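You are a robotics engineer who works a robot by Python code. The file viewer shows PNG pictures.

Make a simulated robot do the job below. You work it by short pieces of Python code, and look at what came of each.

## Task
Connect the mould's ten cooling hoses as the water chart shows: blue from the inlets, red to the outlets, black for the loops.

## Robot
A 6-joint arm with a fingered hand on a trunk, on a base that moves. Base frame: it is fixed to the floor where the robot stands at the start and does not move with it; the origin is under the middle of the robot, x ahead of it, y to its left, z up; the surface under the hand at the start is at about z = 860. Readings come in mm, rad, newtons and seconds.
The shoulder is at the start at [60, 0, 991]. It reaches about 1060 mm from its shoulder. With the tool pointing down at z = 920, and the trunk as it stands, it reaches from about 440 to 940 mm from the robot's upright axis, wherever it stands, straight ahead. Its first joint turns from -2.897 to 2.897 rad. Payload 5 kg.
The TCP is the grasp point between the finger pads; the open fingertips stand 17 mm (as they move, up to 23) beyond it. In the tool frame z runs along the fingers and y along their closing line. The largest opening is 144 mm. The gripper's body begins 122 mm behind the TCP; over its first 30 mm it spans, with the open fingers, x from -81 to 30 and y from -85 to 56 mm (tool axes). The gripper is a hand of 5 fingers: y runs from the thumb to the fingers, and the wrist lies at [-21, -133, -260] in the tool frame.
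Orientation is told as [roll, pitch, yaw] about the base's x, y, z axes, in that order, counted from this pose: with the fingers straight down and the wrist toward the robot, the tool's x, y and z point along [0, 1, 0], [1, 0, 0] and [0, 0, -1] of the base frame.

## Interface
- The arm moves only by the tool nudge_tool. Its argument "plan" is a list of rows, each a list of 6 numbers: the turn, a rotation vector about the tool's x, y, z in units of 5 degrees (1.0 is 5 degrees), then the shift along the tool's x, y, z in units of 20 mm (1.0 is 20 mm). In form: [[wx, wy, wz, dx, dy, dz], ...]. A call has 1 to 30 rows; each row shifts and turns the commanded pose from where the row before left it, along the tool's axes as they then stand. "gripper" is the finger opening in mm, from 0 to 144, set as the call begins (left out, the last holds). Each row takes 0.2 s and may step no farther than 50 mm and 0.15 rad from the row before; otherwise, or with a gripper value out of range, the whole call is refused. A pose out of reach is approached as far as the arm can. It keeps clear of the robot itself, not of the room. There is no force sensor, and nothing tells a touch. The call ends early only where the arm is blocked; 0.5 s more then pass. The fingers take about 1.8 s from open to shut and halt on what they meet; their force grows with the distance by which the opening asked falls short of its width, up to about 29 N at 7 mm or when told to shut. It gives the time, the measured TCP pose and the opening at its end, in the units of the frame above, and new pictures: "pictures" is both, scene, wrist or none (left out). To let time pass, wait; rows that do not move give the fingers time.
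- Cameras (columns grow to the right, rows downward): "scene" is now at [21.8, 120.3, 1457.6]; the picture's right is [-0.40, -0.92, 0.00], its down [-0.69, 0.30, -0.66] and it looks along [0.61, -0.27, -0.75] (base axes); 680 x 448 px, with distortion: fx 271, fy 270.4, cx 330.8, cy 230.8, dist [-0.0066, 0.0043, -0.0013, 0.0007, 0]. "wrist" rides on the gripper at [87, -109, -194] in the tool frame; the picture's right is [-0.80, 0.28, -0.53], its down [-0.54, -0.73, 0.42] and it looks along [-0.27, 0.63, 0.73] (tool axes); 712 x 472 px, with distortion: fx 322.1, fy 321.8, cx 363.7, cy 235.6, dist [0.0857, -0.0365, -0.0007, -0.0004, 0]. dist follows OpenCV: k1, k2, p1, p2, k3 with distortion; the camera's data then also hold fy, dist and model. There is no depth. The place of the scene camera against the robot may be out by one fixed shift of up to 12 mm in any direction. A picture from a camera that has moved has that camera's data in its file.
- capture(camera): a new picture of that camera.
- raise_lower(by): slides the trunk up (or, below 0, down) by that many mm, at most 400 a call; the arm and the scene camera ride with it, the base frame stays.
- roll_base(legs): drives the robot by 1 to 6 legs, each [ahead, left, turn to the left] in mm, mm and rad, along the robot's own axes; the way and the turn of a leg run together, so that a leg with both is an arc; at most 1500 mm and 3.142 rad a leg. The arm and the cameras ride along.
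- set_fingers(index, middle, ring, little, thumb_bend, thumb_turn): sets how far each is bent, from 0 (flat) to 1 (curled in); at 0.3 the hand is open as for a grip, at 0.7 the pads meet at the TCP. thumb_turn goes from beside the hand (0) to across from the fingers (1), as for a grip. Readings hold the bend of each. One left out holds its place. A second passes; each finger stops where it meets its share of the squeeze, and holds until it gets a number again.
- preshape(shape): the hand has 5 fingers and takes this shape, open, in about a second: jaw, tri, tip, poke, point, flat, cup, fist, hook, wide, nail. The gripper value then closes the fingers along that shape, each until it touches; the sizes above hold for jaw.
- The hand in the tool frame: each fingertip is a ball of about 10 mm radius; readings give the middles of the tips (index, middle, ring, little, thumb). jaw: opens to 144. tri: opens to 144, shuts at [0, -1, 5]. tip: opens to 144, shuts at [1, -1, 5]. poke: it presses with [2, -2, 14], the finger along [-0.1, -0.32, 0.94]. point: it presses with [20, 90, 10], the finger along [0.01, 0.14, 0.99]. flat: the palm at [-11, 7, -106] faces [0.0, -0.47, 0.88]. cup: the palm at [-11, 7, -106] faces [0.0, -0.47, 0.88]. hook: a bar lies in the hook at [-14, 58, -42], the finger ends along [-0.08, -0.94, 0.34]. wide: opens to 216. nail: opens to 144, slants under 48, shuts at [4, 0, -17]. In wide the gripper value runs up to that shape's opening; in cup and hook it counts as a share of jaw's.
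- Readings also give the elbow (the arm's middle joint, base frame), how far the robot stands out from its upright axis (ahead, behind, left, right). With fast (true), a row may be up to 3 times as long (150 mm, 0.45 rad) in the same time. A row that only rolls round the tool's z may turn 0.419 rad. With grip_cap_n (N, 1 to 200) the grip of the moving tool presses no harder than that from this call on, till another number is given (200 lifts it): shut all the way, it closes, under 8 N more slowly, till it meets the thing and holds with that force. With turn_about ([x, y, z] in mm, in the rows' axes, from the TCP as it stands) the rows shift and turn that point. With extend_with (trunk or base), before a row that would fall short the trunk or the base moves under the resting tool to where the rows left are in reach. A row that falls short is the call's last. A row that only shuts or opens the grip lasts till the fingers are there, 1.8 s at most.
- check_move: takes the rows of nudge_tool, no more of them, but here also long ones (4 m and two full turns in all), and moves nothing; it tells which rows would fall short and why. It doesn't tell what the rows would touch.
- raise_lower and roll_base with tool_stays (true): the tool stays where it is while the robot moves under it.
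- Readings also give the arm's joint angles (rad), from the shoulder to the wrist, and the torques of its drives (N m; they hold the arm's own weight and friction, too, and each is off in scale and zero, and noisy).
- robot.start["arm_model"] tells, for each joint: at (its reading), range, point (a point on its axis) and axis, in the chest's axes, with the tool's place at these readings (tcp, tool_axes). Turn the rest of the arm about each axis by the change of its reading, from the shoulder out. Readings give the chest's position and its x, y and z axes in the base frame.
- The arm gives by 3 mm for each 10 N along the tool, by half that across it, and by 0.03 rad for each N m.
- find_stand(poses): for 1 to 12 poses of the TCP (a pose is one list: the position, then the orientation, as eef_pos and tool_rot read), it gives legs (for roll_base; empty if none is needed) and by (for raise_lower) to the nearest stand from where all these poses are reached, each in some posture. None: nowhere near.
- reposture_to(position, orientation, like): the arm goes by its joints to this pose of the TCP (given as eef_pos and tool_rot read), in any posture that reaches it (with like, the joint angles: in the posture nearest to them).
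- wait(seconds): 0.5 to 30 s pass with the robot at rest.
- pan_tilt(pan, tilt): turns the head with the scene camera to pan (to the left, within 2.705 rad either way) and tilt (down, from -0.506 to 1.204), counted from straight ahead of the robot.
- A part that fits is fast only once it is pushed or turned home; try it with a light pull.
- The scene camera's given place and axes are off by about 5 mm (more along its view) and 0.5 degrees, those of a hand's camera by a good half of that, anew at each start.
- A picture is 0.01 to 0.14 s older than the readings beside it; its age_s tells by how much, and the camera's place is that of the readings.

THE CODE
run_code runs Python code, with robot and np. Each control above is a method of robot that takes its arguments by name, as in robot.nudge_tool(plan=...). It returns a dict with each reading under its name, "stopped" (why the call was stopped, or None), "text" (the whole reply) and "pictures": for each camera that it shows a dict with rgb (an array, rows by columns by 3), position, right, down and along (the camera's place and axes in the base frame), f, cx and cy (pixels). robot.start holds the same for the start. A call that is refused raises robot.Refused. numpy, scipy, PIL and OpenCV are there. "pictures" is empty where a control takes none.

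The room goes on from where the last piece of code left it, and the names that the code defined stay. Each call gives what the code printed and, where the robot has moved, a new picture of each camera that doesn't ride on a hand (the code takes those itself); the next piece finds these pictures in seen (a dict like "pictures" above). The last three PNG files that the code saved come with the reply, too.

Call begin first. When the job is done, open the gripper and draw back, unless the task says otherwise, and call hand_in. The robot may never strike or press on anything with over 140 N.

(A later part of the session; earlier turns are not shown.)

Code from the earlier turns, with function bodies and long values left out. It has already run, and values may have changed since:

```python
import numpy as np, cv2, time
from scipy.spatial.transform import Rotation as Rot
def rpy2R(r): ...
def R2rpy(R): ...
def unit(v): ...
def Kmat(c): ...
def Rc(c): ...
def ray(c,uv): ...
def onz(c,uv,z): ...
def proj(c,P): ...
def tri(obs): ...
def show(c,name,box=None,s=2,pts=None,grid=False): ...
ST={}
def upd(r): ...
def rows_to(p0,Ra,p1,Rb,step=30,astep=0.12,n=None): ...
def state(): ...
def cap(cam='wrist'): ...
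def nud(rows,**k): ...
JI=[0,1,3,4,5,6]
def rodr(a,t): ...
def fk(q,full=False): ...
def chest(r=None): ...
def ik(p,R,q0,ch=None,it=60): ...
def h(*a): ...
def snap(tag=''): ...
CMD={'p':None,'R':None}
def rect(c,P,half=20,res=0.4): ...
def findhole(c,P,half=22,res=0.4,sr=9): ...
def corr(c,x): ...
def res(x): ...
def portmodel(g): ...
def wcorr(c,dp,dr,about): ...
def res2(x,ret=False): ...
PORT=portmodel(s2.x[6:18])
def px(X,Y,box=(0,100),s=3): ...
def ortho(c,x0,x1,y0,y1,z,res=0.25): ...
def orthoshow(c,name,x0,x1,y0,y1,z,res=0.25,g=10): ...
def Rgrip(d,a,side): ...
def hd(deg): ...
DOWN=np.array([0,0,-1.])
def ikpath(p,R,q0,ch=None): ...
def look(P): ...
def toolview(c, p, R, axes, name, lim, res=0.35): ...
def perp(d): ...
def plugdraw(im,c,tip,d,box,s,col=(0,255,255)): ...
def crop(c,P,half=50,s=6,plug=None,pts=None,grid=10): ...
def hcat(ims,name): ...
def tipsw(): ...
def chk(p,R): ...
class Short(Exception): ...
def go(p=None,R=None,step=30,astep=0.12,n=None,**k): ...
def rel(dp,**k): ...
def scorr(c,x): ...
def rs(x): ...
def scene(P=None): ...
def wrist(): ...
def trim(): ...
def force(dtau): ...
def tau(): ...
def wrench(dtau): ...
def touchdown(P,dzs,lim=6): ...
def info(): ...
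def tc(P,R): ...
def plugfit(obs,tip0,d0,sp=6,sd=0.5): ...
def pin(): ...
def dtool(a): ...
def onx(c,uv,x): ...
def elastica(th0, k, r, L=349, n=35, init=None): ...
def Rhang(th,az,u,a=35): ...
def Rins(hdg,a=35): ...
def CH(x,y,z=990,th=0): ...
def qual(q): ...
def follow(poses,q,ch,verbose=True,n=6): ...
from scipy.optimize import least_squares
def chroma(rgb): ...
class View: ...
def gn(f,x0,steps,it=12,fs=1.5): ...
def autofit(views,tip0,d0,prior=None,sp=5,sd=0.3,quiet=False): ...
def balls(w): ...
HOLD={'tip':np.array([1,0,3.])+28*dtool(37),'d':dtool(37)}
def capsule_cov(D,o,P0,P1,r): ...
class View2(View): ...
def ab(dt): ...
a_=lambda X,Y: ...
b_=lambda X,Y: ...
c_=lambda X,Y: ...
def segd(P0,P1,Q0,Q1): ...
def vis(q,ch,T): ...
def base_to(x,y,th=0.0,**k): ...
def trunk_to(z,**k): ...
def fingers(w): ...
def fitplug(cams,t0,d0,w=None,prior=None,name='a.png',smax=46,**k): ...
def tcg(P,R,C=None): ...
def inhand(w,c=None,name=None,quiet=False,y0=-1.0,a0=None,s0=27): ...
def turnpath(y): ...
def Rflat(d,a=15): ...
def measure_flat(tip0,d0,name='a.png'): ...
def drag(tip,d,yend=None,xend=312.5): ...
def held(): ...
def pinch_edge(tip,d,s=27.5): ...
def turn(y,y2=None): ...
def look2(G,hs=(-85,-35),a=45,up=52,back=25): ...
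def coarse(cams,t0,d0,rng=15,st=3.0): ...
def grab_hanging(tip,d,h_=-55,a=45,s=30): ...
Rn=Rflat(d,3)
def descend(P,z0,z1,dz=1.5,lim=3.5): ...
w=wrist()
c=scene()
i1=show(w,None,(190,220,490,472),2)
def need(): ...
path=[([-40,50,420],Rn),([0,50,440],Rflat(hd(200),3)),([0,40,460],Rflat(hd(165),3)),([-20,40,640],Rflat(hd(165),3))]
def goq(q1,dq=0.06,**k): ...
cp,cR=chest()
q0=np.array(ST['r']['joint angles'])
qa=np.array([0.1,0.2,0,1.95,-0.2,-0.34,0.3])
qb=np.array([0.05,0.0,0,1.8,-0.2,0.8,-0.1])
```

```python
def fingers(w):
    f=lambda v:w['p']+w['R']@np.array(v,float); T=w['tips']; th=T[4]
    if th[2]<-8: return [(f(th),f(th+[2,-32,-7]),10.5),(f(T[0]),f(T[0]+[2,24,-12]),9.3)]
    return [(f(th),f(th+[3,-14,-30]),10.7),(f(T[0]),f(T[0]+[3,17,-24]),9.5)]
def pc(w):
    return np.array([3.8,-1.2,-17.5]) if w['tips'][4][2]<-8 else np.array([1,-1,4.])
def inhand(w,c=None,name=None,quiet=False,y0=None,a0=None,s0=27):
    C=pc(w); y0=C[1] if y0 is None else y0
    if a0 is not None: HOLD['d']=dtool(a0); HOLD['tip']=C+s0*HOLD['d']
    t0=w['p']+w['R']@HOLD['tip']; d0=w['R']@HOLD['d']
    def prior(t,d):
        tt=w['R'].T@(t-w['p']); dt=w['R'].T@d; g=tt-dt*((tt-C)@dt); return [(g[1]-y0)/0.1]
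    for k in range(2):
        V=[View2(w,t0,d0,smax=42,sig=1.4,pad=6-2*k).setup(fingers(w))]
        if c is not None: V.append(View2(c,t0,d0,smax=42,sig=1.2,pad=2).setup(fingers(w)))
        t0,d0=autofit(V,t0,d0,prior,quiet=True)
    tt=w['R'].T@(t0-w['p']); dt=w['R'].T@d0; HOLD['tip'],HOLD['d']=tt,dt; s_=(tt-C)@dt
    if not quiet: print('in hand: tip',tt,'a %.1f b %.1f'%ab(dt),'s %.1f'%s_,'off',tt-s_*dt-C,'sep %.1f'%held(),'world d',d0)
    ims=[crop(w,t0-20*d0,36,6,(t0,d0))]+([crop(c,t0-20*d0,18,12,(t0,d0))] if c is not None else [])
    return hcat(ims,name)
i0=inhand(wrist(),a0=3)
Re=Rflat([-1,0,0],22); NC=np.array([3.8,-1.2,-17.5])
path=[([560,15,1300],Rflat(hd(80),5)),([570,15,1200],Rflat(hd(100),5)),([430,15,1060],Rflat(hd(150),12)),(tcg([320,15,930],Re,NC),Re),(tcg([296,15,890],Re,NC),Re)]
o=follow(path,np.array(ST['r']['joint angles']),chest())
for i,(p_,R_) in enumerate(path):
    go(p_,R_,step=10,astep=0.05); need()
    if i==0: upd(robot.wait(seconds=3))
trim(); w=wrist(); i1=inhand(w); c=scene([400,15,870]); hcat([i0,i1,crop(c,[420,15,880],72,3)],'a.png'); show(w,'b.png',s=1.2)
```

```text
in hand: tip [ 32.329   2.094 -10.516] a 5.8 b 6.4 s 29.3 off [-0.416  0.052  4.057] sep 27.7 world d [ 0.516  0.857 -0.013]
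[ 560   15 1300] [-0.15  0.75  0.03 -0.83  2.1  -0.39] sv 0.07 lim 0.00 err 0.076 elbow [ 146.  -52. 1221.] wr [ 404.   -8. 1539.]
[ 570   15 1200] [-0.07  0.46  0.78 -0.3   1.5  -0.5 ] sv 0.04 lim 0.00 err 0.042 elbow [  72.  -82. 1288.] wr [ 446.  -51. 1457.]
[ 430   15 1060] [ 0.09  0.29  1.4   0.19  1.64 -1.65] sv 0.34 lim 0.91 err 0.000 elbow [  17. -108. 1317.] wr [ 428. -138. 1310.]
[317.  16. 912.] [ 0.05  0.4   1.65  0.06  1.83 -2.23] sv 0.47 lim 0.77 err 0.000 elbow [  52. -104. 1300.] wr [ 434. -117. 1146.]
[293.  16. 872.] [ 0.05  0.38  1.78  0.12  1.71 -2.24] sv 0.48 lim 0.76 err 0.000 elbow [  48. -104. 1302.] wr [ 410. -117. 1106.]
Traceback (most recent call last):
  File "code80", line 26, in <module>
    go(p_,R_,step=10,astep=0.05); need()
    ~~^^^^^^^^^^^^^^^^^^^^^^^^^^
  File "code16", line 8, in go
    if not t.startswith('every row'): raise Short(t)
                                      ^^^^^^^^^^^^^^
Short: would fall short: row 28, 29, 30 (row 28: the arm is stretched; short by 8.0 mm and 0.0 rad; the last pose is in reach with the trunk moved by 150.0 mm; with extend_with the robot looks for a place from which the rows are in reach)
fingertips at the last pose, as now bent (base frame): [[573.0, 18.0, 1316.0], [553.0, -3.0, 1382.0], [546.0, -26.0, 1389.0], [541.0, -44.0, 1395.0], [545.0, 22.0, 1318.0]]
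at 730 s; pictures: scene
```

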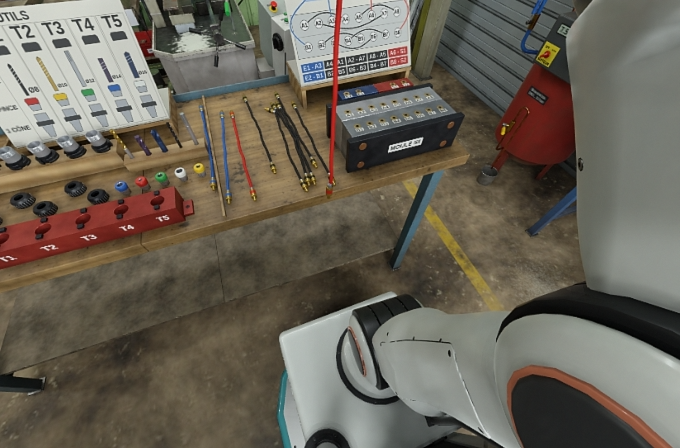

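```python
path=[([400,-50,1300],Rflat(hd(85),12)),([550,15,1280],Rflat(hd(90),20)),([560,15,1190],Rflat(hd(105),18)),([430,15,1060],Rflat(hd(150),18)),(tcg([320,15,930],Re,NC),Re),(tcg([296,15,890],Re,NC),Re)]
o=follow(path,np.array(ST['r']['joint angles']),chest())
for i,(p_,R_) in enumerate(path):
    go(p_,R_,step=10,astep=0.05); need()
    if i==1: upd(robot.wait(seconds=3))
trim(); w=wrist(); i1=inhand(w); c=scene([400,15,870]); hcat([i0,i1,crop(c,[420,15,880],72,3)],'a.png'); show(w,'b.png',s=1.2)
```

```text
[ 400  -50 1300] [ 0.06 -0.04  1.18 -0.33  1.6  -0.34] sv 0.41 lim 1.12 err 0.000 elbow [ -96.  -99. 1344.] wr [ 261. -113. 1550.]
[ 550   15 1280] [ 0.01  0.47  0.6  -0.23  1.68 -0.33] sv 0.19 lim 0.57 err 0.000 elbow [  75.  -96. 1286.] wr [ 417.  -94. 1517.]
[ 560   15 1190] [ 0.05  0.46  0.86  0.01  1.51 -0.64] sv 0.22 lim 0.63 err 0.000 elbow [  70. -104. 1289.] wr [ 457. -117. 1431.]
[ 430   15 1060] [ 0.11  0.36  1.32  0.17  1.76 -1.66] sv 0.36 lim 0.94 err 0.000 elbow [  40. -113. 1306.] wr [ 451. -151. 1301.]
[317.  16. 912.] [ 0.05  0.4   1.65  0.06  1.83 -2.23] sv 0.47 lim 0.77 err 0.000 elbow [  52. -104. 1300.] wr [ 434. -117. 1146.]
[293.  16. 872.] [ 0.05  0.38  1.78  0.12  1.71 -2.24] sv 0.48 lim 0.76 err 0.000 elbow [  48. -104. 1302.] wr [ 410. -117. 1106.]
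trim [-1.228 -0.783 -0.259] [-0.003  0.004 -0.005]
in hand: tip [31.791  0.357 -8.882] a 10.1 b 3.0 s 29.1 off [-0.629  0.019  3.53 ] sep 26.5 world d [-0.977  0.048  0.208]
at 760 s; pictures: scene, a.png, b.png
```

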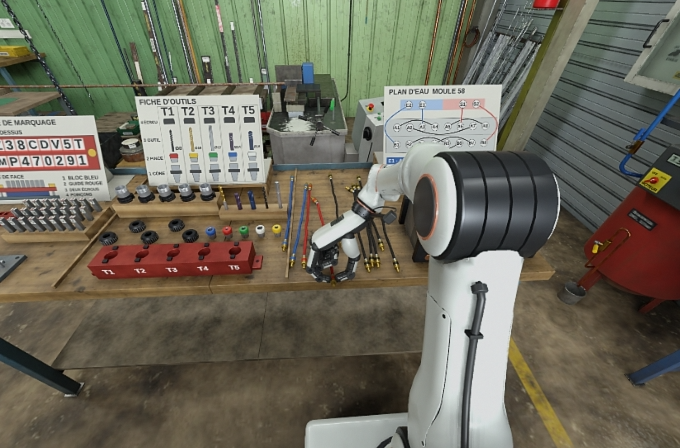

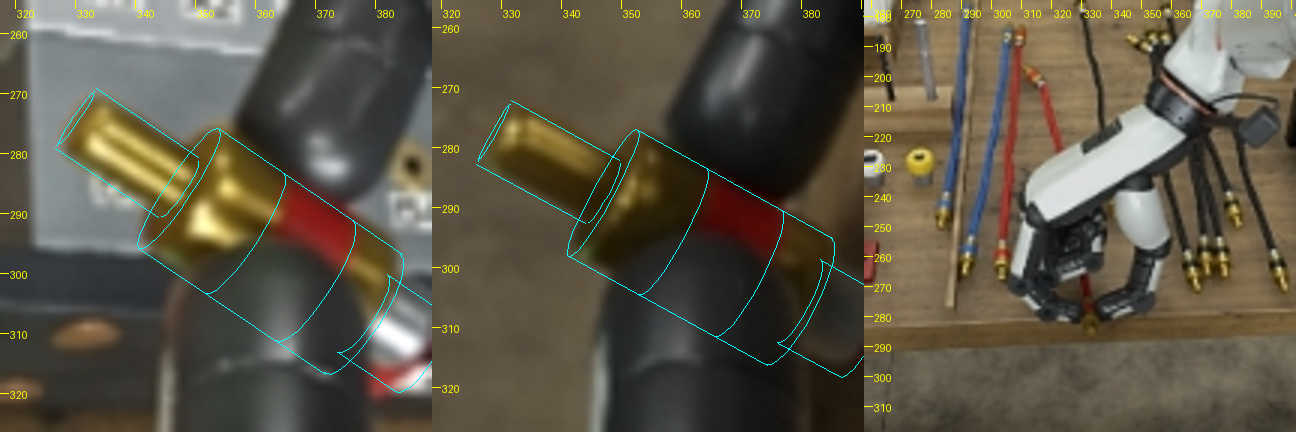

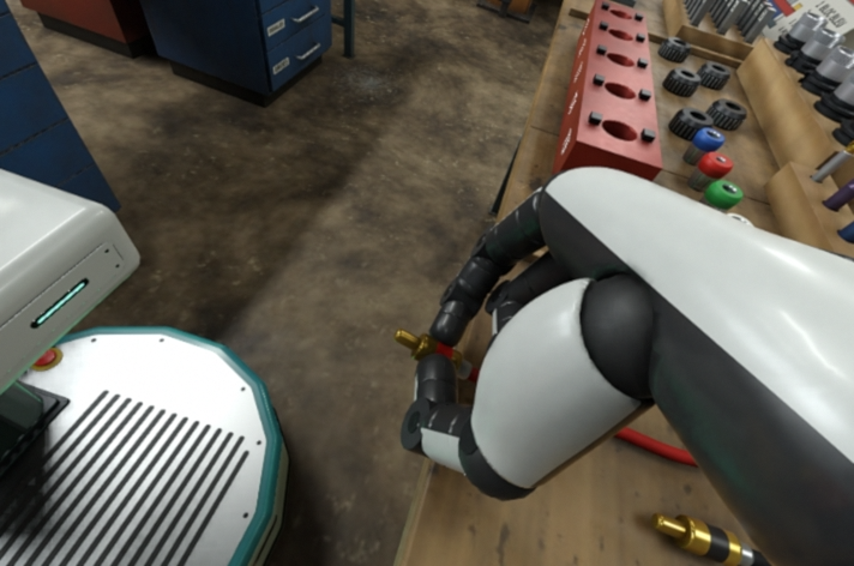

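```python
go(tcg([297,15,878],Re,NC),step=4); t0=tau(); ims=[]
for z,a0 in [(871,14),(868,24),(865.5,32),(863.5,40)]:
    go(tcg([297,15,z],Re,NC),step=2); w=wrist(); F=force(tau()-t0); print(z,'F',F,'lag',w['p']-CMD['p']); ims.append(inhand(w,a0=a0,s0=29))
    if F[2]>6 or ab(HOLD['d'])[0]>42 or held()<24: break
hcat(ims,'a.png')
```

```text
871 F [-0.267  0.579  6.665] lag [0.753 0.271 2.065]
in hand: tip [31.705 -1.696 -8.952] a 11.4 b -1.0 s 29.0 off [-0.564  0.017  2.788] sep 26.5 world d [-0.983 -0.021  0.181]
at 762 s; pictures: scene, a.png
```

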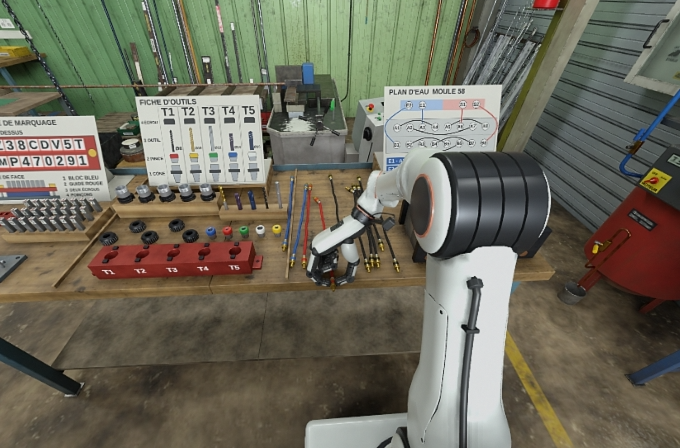

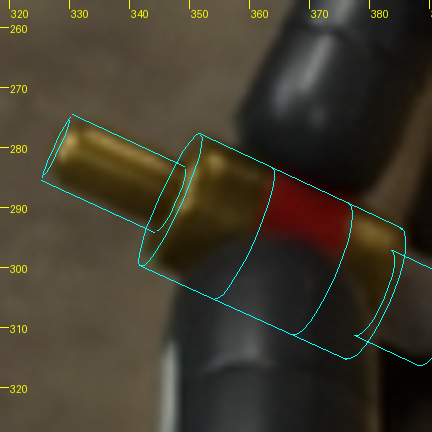

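```python
ims=[]
for z in [869,867,865,863]:
    go(tcg([297,15,z],Re,NC),step=2); w=wrist(); F=force(tau()-t0); print(z,'F',F,'lag',w['p']-CMD['p']); ims.append(inhand(w))
    if F[2]>15 or ab(HOLD['d'])[0]>42 or held()<24: break
hcat(ims,'a.png')
```

```text
869 F [-1.45   0.022  9.694] lag [0.351 0.663 3.763]
in hand: tip [31.856 -2.088 -8.781] a 12.1 b -1.8 s 29.3 off [-0.552  0.021  2.574] sep 26.5 world d [-0.985 -0.033  0.167]
867 F [-2.482 -1.963 12.367] lag [0.374 0.091 4.166]
in hand: tip [31.621 -2.436 -7.496] a 14.8 b -2.4 s 29.5 off [-0.654  0.003  2.473] sep 29.3 world d [-0.992 -0.044  0.12 ]
865 F [-1.946  0.01  13.977] lag [-0.116  0.811  5.137]
in hand: tip [31.386 -3.404 -6.188] a 17.4 b -4.2 s 29.8 off [-0.761 -0.001  2.427] sep 29.3 world d [-0.994 -0.075  0.074]
863 F [-3.045 -0.22  15.649] lag [0.785 0.41  5.919]
in hand: tip [31.021 -3.69  -5.063] a 20.4 b -4.8 s 30.0 off [-0.754  0.003  2.026] sep 28.7 world d [-0.996 -0.086  0.022]
at 765 s; pictures: scene, a.png
```

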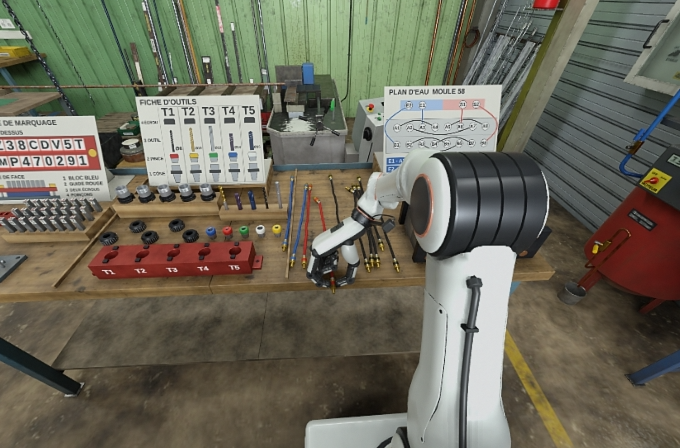

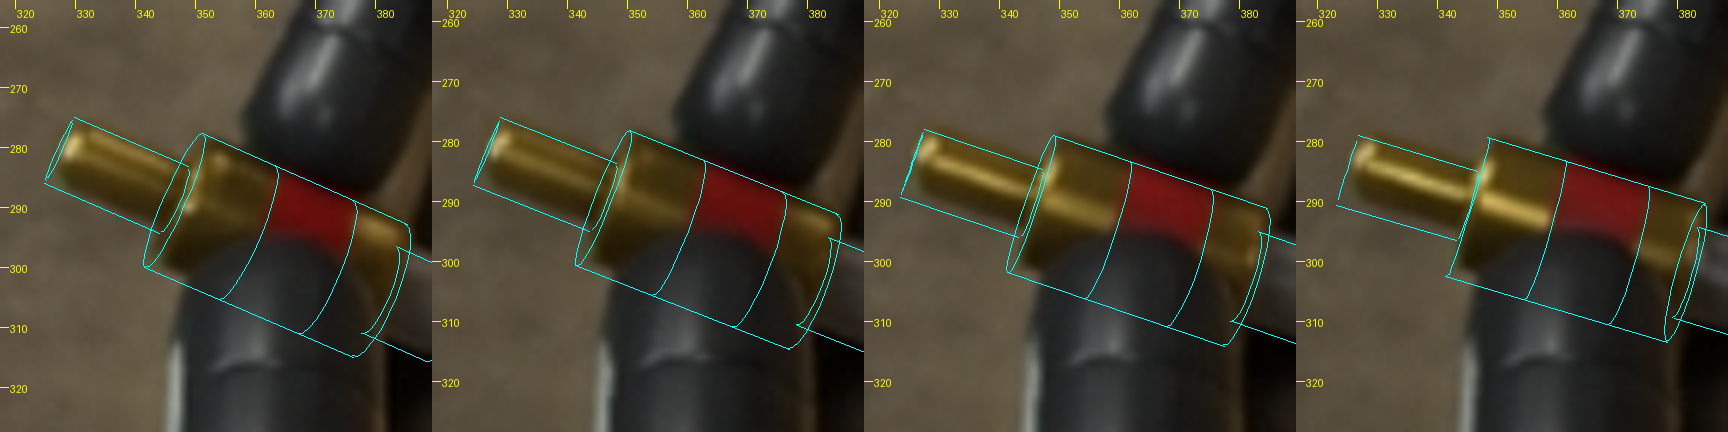

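```python
ims=[]
for z in [861,859,857]:
    go(tcg([297,15,z],Re,NC),step=2); w=wrist(); F=force(tau()-t0); print(z,'F',F,'lag',w['p']-CMD['p']); ims.append(inhand(w))
    if F[2]>21 or ab(HOLD['d'])[0]>32 or held()<24: break
go(tcg([297,15,880],Re,NC),step=3); w=wrist(); ims.append(inhand(w)); info()
hcat(ims,'a.png')
```

```text
861 F [-2.186  0.058 14.351] lag [1.216 1.281 6.35 ]
in hand: tip [29.292 -2.107 -1.157] a 29.4 b -1.7 s 30.2 off [-0.838 -0.016  1.484] sep 28.7 world d [-0.99  -0.03  -0.135]
859 F [-5.11  -0.718 17.943] lag [0.145 0.884 6.068]
in hand: tip [28.678 -1.804 -0.089] a 32.6 b -1.1 s 30.3 off [-0.684 -0.002  1.07 ] sep 29.4 world d [-0.982 -0.02  -0.188]
in hand: tip [29.369 -3.191 -2.012] a 26.0 b -3.8 s 29.8 off [-1.183 -0.019  2.418] sep 28.5 world d [-0.995 -0.07  -0.069]
w 7.9 idx [5.1, 12.8, -16.6] th [5.0, -15.7, -18.3] bend [0.74, 1.0, 1.0, 1.0, 0.53, 1.0]
at 768 s; pictures: scene, a.png
```

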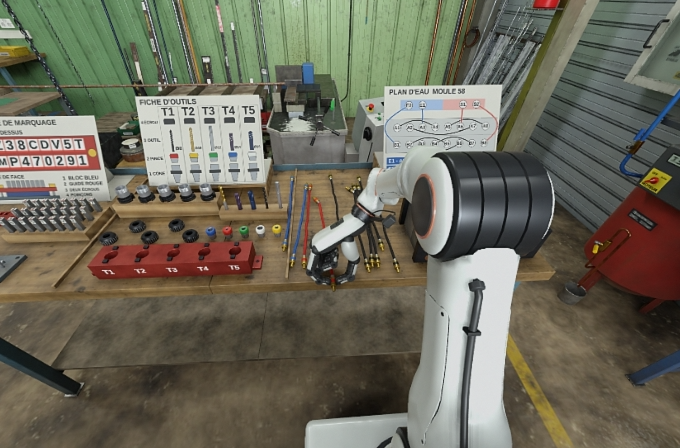

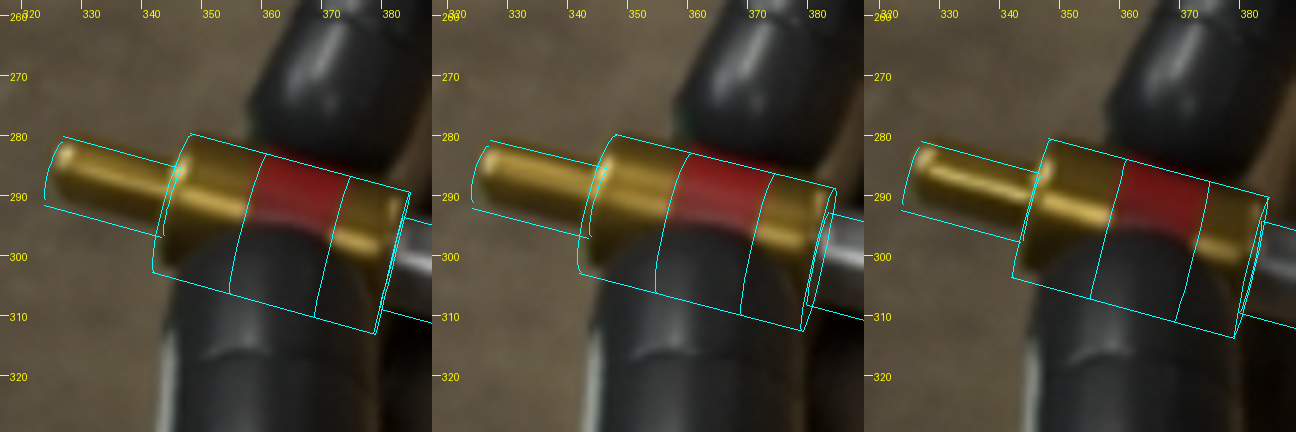

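```python
path=[([340,15,960],Rflat([-1,0,0],22)),([420,15,1100],Rflat(hd(150),22)),([470,10,1200],Rflat(hd(115),25)),([470,0,1285],Rflat(hd(95),27)),([260,-100,1285],Rflat(hd(90),27))]
o=follow(path,np.array(ST['r']['joint angles']),chest())
for i,(p_,R_) in enumerate(path):
    go(p_,R_,step=10,astep=0.05); need()
i0=inhand(wrist()); base_to(-230,-640); need(); state()
go([270,-590,1230],Rhang(45,0,-90,27),step=10,astep=0.05); need(); trunk_to(850); need(); state(); upd(robot.wait(seconds=2))
w=wrist(); i1=inhand(w); c=scene([300,-580,950]); hcat([i0,i1,crop(c,[270,-590,950],108,2)],'a.png'); show(w,'b.png',s=1.2)
```

```text
[340  15 960] [ 0.05  0.41  1.51 -0.02  1.98 -2.23] sv 0.43 lim 0.76 err 0.000 elbow [  59. -104. 1298.] wr [ 457. -118. 1193.]
[ 420   15 1100] [ 0.12  0.37  1.22  0.11  1.93 -1.66] sv 0.42 lim 0.86 err 0.000 elbow [  46. -115. 1305.] wr [ 455. -159. 1333.]
[ 470   10 1200] [ 0.14  0.26  1.15  0.18  1.63 -0.92] sv 0.43 lim 0.98 err 0.000 elbow [   9. -113. 1322.] wr [ 404. -163. 1427.]
[ 470    0 1285] [ 0.13  0.17  1.06  0.05  1.57 -0.48] sv 0.39 lim 1.03 err 0.000 elbow [ -22. -108. 1332.] wr [ 349. -148. 1507.]
[ 260 -100 1285] [ 0.54 -0.37  1.6   0.11  1.79 -0.83] sv 0.42 lim 0.96 err 0.000 elbow [-198.  -51. 1334.] wr [ 127. -237. 1507.]
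in hand: tip [33.135 -0.483 -6.55 ] a 11.8 b 1.3 s 31.0 off [-0.964  0.001  4.601] sep 27.9 world d [0.02  0.965 0.261]
t 790.6 p [ 211.8 -652.  1286.3] rpy [ 0.473  0.005 -0.001] w 6.7 q [ 0.527 -0.367  0.     1.59   0.096  1.798 -0.815] base [-225.0, -650.8, 0.018] chest [-226.6, -650.4, 990.1]
t 796.7 p [ 270.1 -587.8 1091.6] rpy [-0.311  0.001  0.001] w 5.7 q [-0.363 -0.272  0.     1.578 -0.946  1.569 -0.192] base [-225.0, -650.8, 0.018] chest [-227.3, -651.1, 849.6]
in hand: tip [29.01   2.915 -3.556] a 17.8 b 8.3 s 28.6 off [-1.699 -0.007  5.279] sep 28.0 world d [ 0.142  0.804 -0.577]
at 800 s; pictures: scene, a.png, b.png
```

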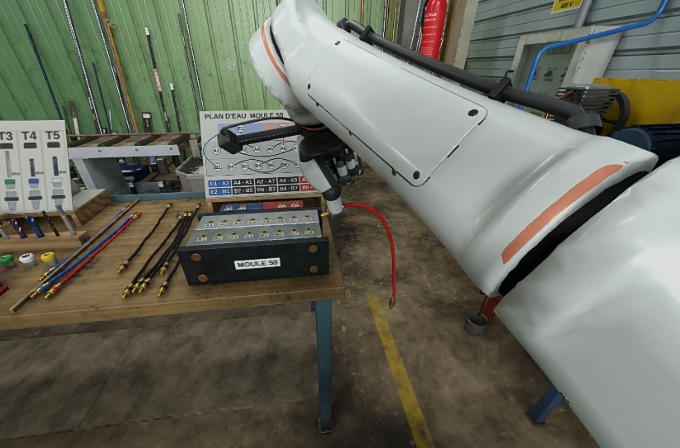

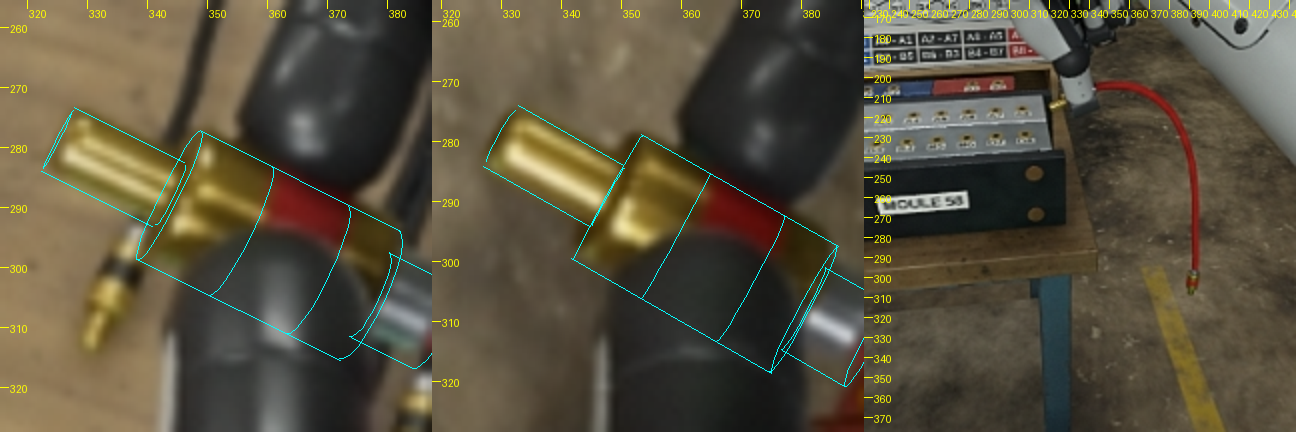

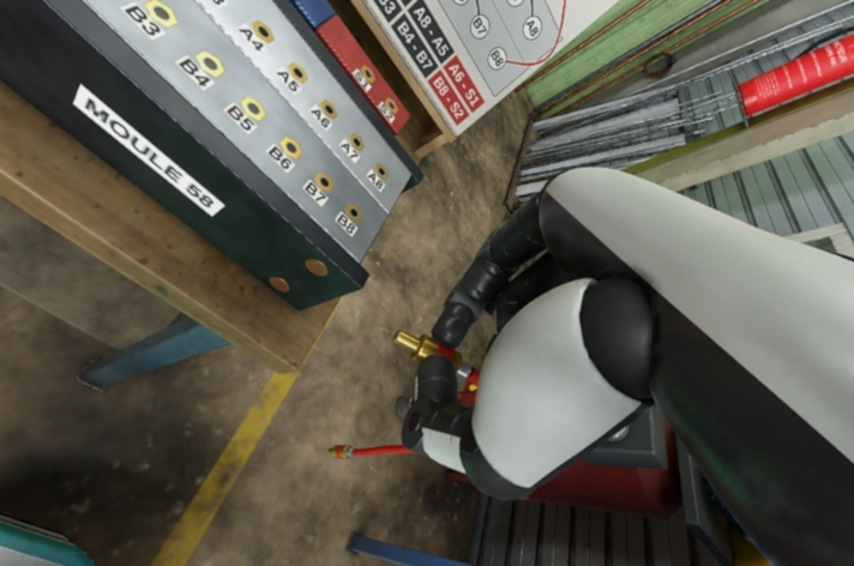

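```python
def Rfor(dt,hdg,lean=0.0,target=DOWN):
    """orientation that points tool-frame direction dt down, fingers toward hdg; lean (deg) raises the hand's body"""
    dt=unit(dt); st=unit(np.array([0,0,1.])-dt*dt[2]); M=np.c_[dt,np.cross(st,dt),st]
    l=np.radians(lean); dw=np.cos(l)*DOWN-np.sin(l)*hd(hdg); sw=np.cos(l)*hd(hdg)+np.sin(l)*DOWN
    return np.c_[dw,np.cross(sw,dw),sw]@M.T
def pnp(w,verbose=True,thr=0.85):
    cc=w
    for it in range(2):
        ob=[]
        for n,P in PORT.items():
            v=cc['R'].T@(P-cc['p'])
            if (P-cc['position'])@cc['along']<60: continue
            uv,s_=findhole(cc,P,half=22,sr=8 if it==0 else 3,res=0.4)
            if uv is not None and s_>thr: ob.append((n,P,uv))
        if len(ob)<3: print('pnp: too few',[o[0] for o in ob]); return None
        Ps=np.array([o[1] for o in ob]); U=np.array([o[2] for o in ob])
        f=lambda x:np.r_[((proj(wcorr(w,x[:3],x[3:]*.001,w['position']),Ps)-U)/0.25).ravel(),x[:3]/2.5,x[3:]/2.5]
        r=least_squares(f,np.zeros(6),loss='soft_l1'); x=r.x
        cc=wcorr(w,x[:3],x[3:]*.001,w['position']); Rm=Rot.from_rotvec(x[3:]*.001).as_matrix()
        cc['p']=w['position']+Rm@(w['p']-w['position'])+x[:3]; cc['R']=Rm@w['R']
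    if verbose: print('pnp',len(ob),' '.join(o[0] for o in ob),'shift',cc['p']-w['p'],'rot',x[3:],'rms %.2f'%(np.std(r.fun[:-6])*0.25))
    return cc
path=[([340,-570,1120],Rhang(30,10,-80,10)),([410,-540,1100],Rhang(10,25,-90,10))]
o=follow(path,np.array(ST['r']['joint angles']),chest()); ims=[]
for p_,R_ in path:
    go(p_,R_,step=6,astep=0.03); need(); upd(robot.wait(seconds=1)); w=wrist(); ims.append(inhand(w,a0=10,s0=29)); info()
wc=pnp(w); c=scene([420,-600,950]); hcat(ims+[crop(c,[420,-600,980],108,2)],'a.png'); show(w,'b.png',s=1.5,pts=proj(wc or w,np.array(list(PORT.values()))))
```

```text
[ 340 -570 1120] [-0.58 -0.2   1.65 -1.38  1.37 -0.23] sv 0.48 lim 0.91 err 0.000 elbow [-194. -668. 1204.] wr [ 139. -441. 1290.]
[ 410 -540 1100] [-0.64 -0.03  1.72 -1.74  1.29 -0.07] sv 0.52 lim 0.85 err 0.000 elbow [-145. -632. 1204.] wr [ 182. -382. 1195.]
in hand: tip [27.989  2.928 -3.238] a 21.6 b 8.5 s 28.0 off [-1.608 -0.     4.069] sep 27.4 world d [ 0.121  0.362 -0.924]
w 5.2 idx [5.3, 13.1, -15.4] th [2.5, -14.3, -17.7] bend [0.74, 1.0, 1.0, 1.0, 0.54, 1.0]
in hand: tip [29.4    1.448 -5.056] a 15.3 b 5.3 s 28.1 off [-1.388  0.048  5.045] sep 27.4 world d [ 0.123  0.125 -0.984]
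w 5.3 idx [5.3, 13.1, -15.4] th [2.5, -14.3, -17.7] bend [0.74, 1.0, 1.0, 1.0, 0.54, 1.0]
pnp 8 A5 B5 A6 B6 A7 B7 A8 B8 shift [ 0.253 -1.297 -0.085] rot [ 0.421 -1.348  0.015] rms 0.10
at 814 s; pictures: scene, a.png, b.png
```

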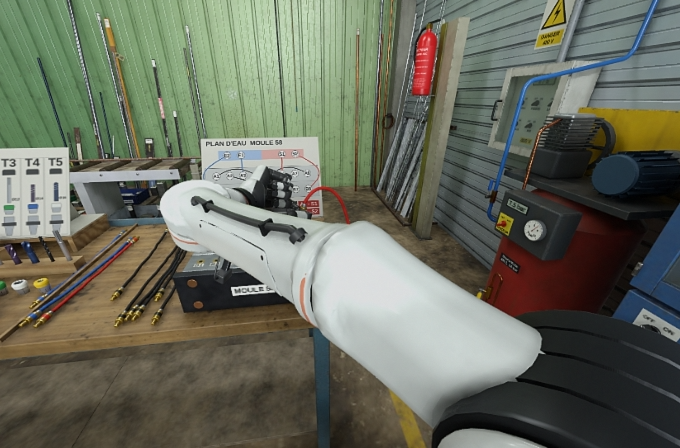

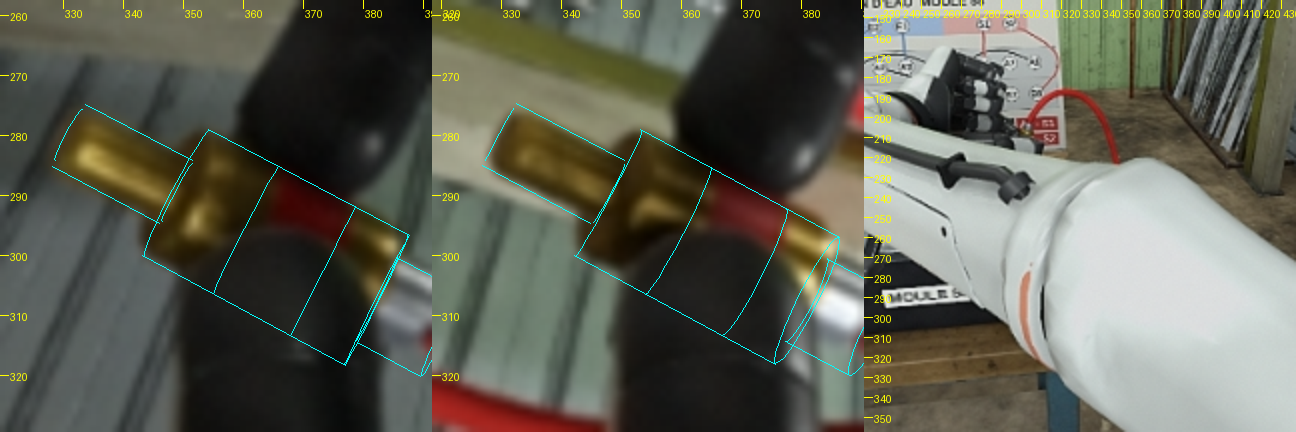

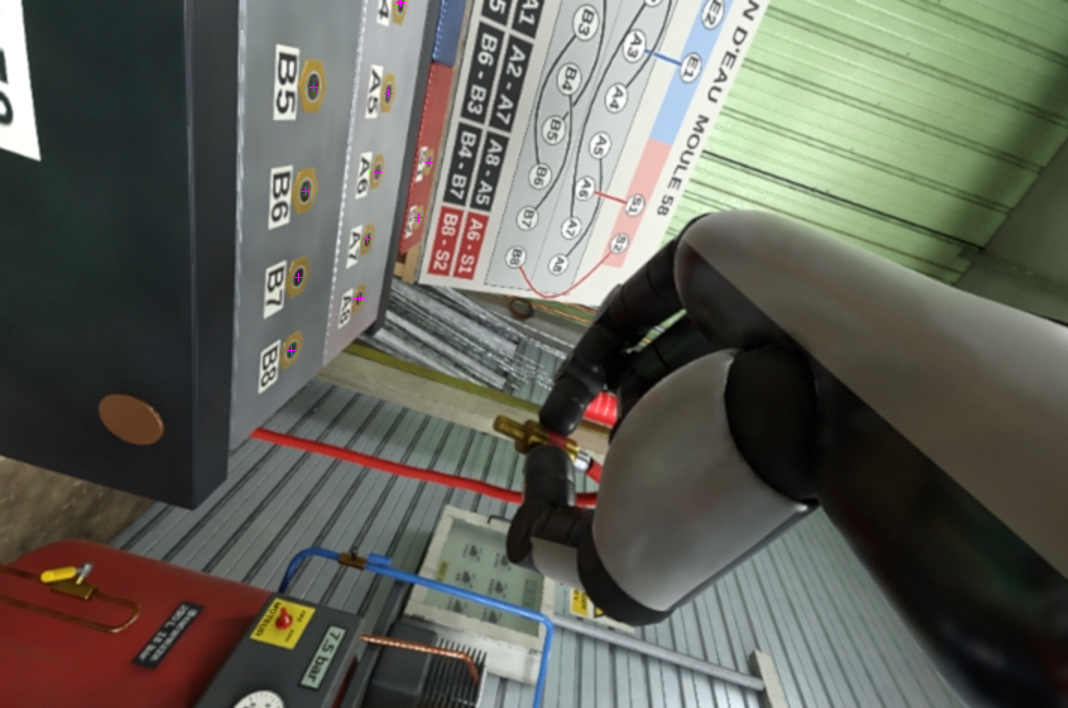

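```python
def turn_to(th,**k):
    b=ST['r']['robot x, y, heading']; r=upd(robot.roll_base(legs=[[0,0,float(th-b[2])]],**k)); CMD['p']=None; return r
def look(P):
    r=ST['r']; b=r['robot x, y, heading']; cp=np.array(r['chest position'])
    o=cp+Rot.from_euler('z',b[2]).apply([-80,150,470.]); v=np.array(P)-o
    pan=(np.arctan2(v[1],v[0])-b[2]+np.pi)%(2*np.pi)-np.pi
    r=upd(robot.pan_tilt(pan=float(np.clip(pan,-2.7,2.7)),tilt=float(np.clip(np.arctan2(-v[2],np.hypot(v[0],v[1])),-0.5,1.2)))); return r['pictures']['scene']
turn_to(1.0,tool_stays=True); need(); state(); turn_to(1.95,tool_stays=True); need(); state()
c=scene([420,-540,1020]); w=wrist(); crop(c,[420,-540,1040],60,7,pts=list(PORT.values())).save('a.png')
```

```text
t 822.5 p [ 409.7 -542.7 1098.5] rpy [-1.239 -0.074  0.433] w 5.3 q [ 0.475 -0.045  0.     1.737 -1.696  1.129 -0.045] base [-227.0, -649.7, 1.001] chest [-227.1, -651.3, 849.5]
t 830.4 p [ 411.5 -547.8 1098.6] rpy [-1.242 -0.07   0.427] w 5.4 q [ 1.489  0.084  0.     1.593 -1.663  1.054 -0.058] base [-227.1, -654.1, 1.936] chest [-226.2, -650.8, 848.3]
at 832 s; pictures: scene, a.png
```

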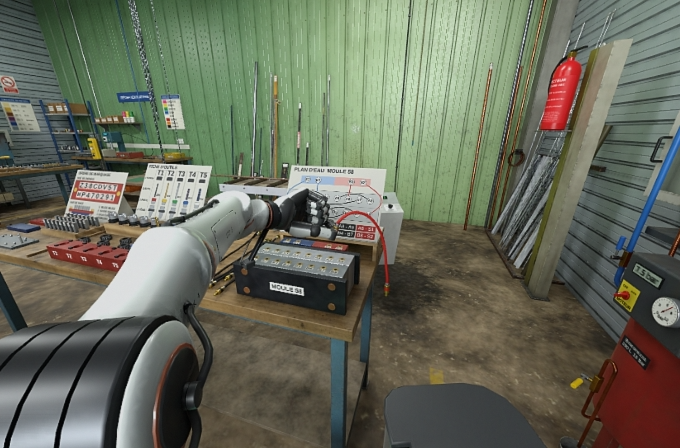

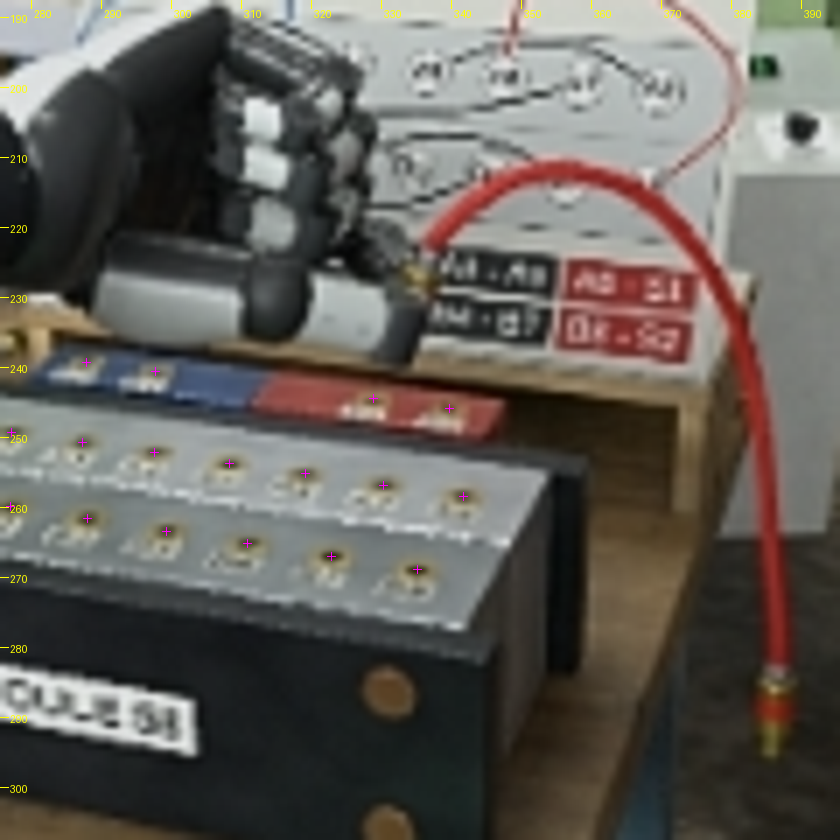

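```python
ch=CH(-130,-700,660,1.94); q,e=ik(ST['p'],ST['R'],ST['r']['joint angles'],ch); o=follow([(ST['p'],ST['R']),([423,-537,985],Rfor(dtool(10),-65))],q,ch)
base_to(-130,-700,ST['r']['robot x, y, heading'][2],tool_stays=True); need(); trunk_to(660,tool_stays=True); need(); state()
c=scene([420,-540,1050]); w=wrist(); i0=inhand(w,c,a0=10,s0=28); hcat([i0,crop(c,[420,-540,1060],36,6)],'a.png')
```

```text
[ 412. -548. 1099.] [ 1.29  0.04  1.17 -1.61  1.47 -0.64] sv 0.43 lim 1.14 err 0.000 elbow [-109. -612. 1012.] wr [ 185. -388. 1193.]
[ 423 -537  985] [ 1.26 -0.01  1.59 -1.81  1.38 -0.34] sv 0.46 lim 0.98 err 0.000 elbow [-124. -622. 1014.] wr [ 195. -364. 1051.]
t 838.6 p [ 411.9 -545.3 1098.8] rpy [-1.242 -0.07   0.426] w 5.7 q [ 1.286  0.042  0.     1.168 -1.611  1.466 -0.642] base [-131.4, -699.4, 1.936] chest [-129.9, -700.0, 660.8]
in hand: tip [29.711  1.799 -6.551] a 11.4 b 6.1 s 27.7 off [-1.113  0.036  5.503] sep 27.2 world d [ 0.106  0.188 -0.976]
at 840 s; pictures: scene, a.png
```

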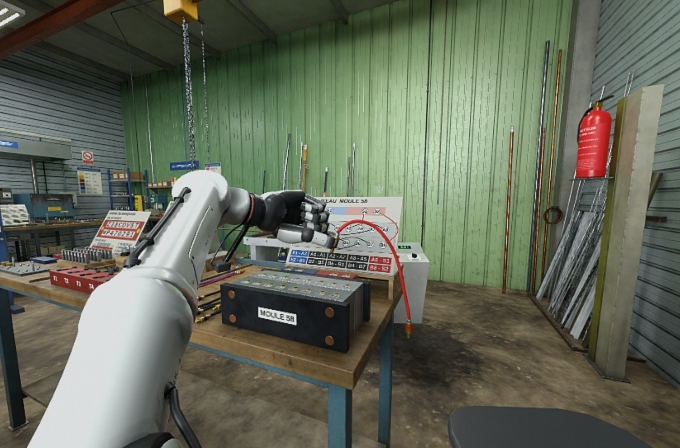

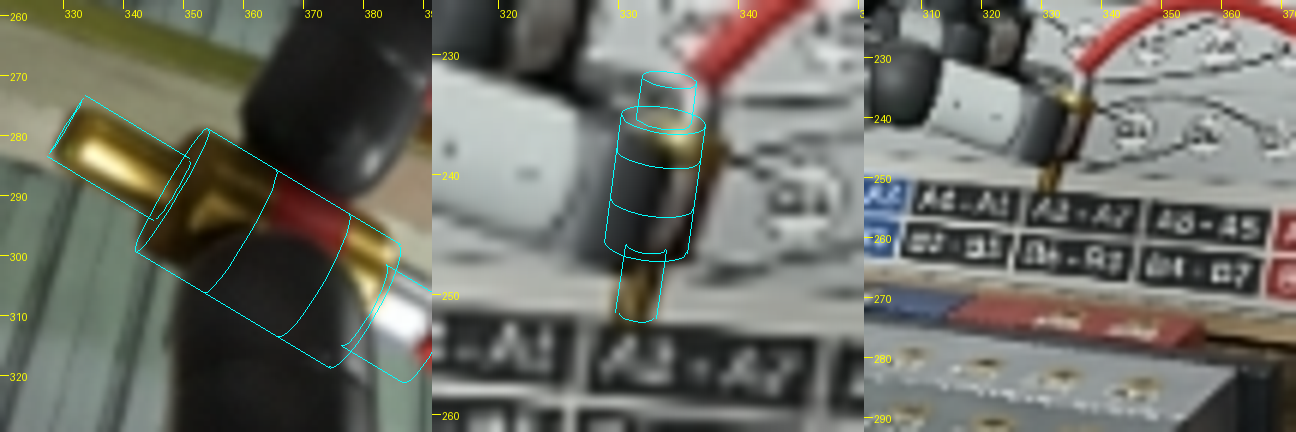

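```python
def refit(w,c,extra):
    C=pc(w); t0=w['p']+w['R']@HOLD['tip']; d0=w['R']@HOLD['d']
    def prior(t,d):
        tt=w['R'].T@(t-w['p']); dt=w['R'].T@d; g=tt-dt*((tt-C)@dt); return np.r_[(g[1]-C[1])/0.3,np.concatenate([(proj(cc,t-s*d)-uv)/0.05 for cc,s,uv in extra])]
    V=[View2(w,t0,d0,smax=42,sig=1.4,pad=4).setup(fingers(w))]
    t0,d0=autofit(V,t0,d0,prior,quiet=True); tt=w['R'].T@(t0-w['p']); dt=w['R'].T@d0; HOLD['tip'],HOLD['d']=tt,dt; s_=(tt-C)@dt
    print('in hand: tip',tt,'a %.1f b %.1f'%ab(dt),'s %.1f'%s_,'off',tt-s_*dt-C)
    return hcat([crop(w,t0-20*d0,36,6,(t0,d0)),crop(c,t0-20*d0,18,12,(t0,d0))],None)
i0=refit(w,c,[(c,48,(335.4,231.6)),(c,0,(330.9,251.8))])
Ri=Rfor(HOLD['d'],-50,4); PB=PORT['B8']
go(PB+[0,0,85]-Ri@HOLD['tip'],Ri,step=6,astep=0.03); need(); upd(robot.wait(seconds=1)); w=wrist(); wc=pnp(w); print('tip-port',wc['p']+wc['R']@HOLD['tip']-PB, wc['R']@HOLD['d'])
t0=wc['p']+wc['R']@HOLD['tip']; d0=wc['R']@HOLD['d']; c=scene()
hcat([i0,crop(wc,t0-20*d0,36,6,(t0,d0)),crop(c,t0,24,9,(t0,d0),pts=[PB])],'a.png'); show(w,'b.png',s=1.2)
```

```text
in hand: tip [29.892  0.826 -7.966] a 6.6 b 2.8 s 27.1 off [-0.78   0.7    6.408]
pnp 5 A4 B5 B6 B7 B8 shift [ 0.752 -1.352 -0.307] rot [ 0.84 -0.32  0.01] rms 0.06
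tip-port [-0.631 -3.194 84.95 ] [-0.046  0.057 -0.997]
at 844 s; pictures: scene, a.png, b.png
```

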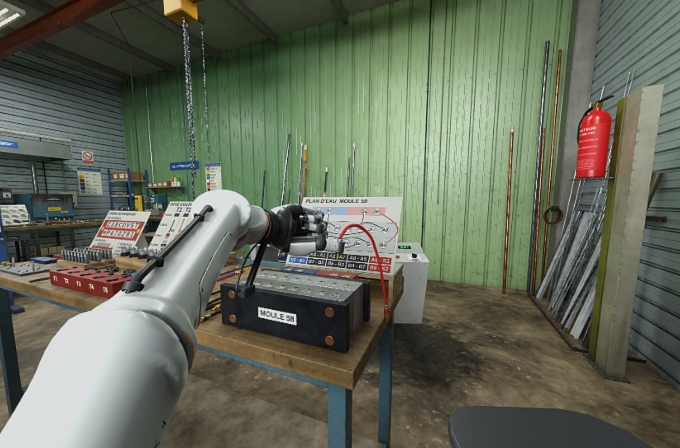

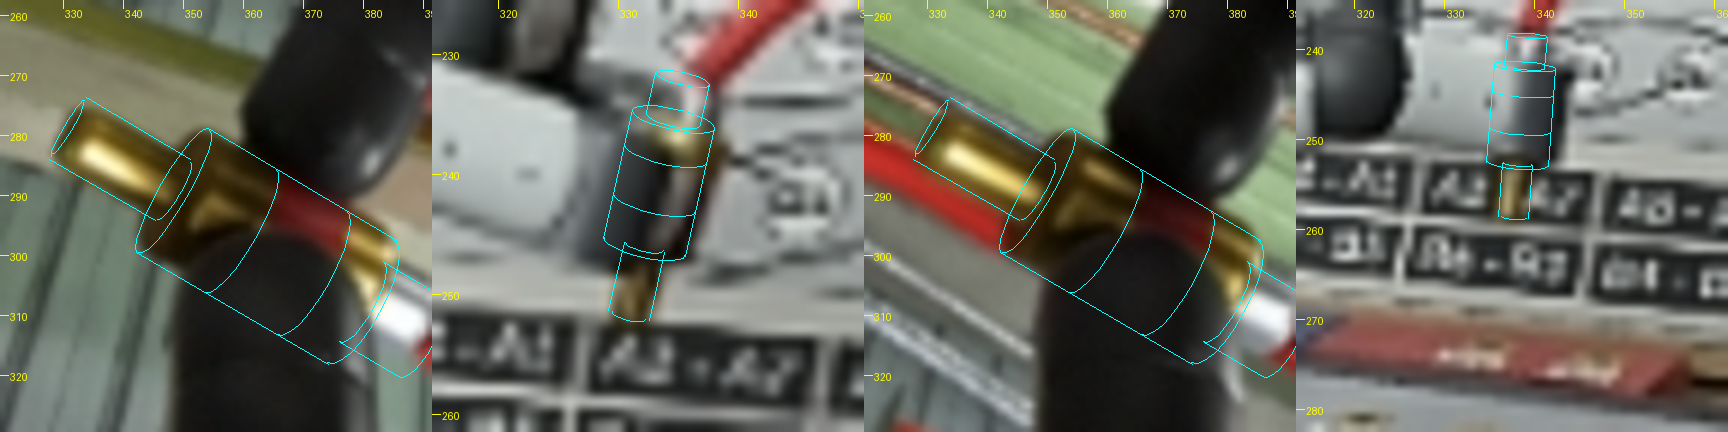

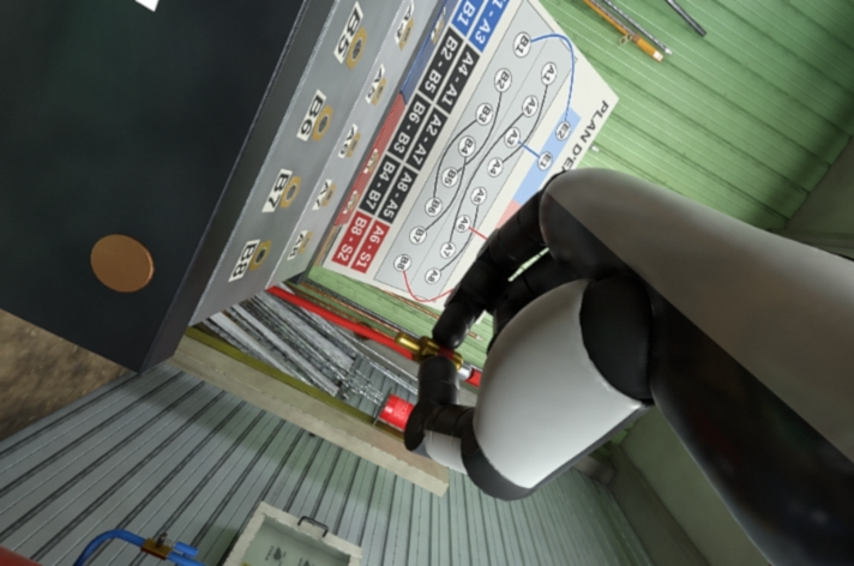

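```python
import inspect
def tipoff(name,verbose=True):
    w=wrist(); cc=pnp(w,verbose)
    if cc is None: cc=w
    t=cc['p']+cc['R']@HOLD['tip']; d=cc['R']@HOLD['d']
    print('tip-port',t-PORT[name],'d',d,'sep %.1f'%held()); return w,cc,t-PORT[name]
rel([0.6,3.2,-60],step=10)
w,cc,e=tipoff('B8')
c=scene(PORT['B8'])
t=cc['p']+cc['R']@HOLD['tip']; d=cc['R']@HOLD['d']
hcat([crop(cc,t,50,6,(t,d),pts=[PORT['B8']]),crop(c,t,30,10,(t,d),pts=[PORT['B8']])],'a.png')
show(w,'w.png') if 'name' in show.__code__.co_varnames else None
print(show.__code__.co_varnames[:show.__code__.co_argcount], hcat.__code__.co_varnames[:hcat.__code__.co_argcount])
```

```text
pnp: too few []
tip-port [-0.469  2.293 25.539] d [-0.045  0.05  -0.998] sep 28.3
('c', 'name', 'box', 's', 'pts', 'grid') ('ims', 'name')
at 848 s; pictures: scene, a.png, w.png
```

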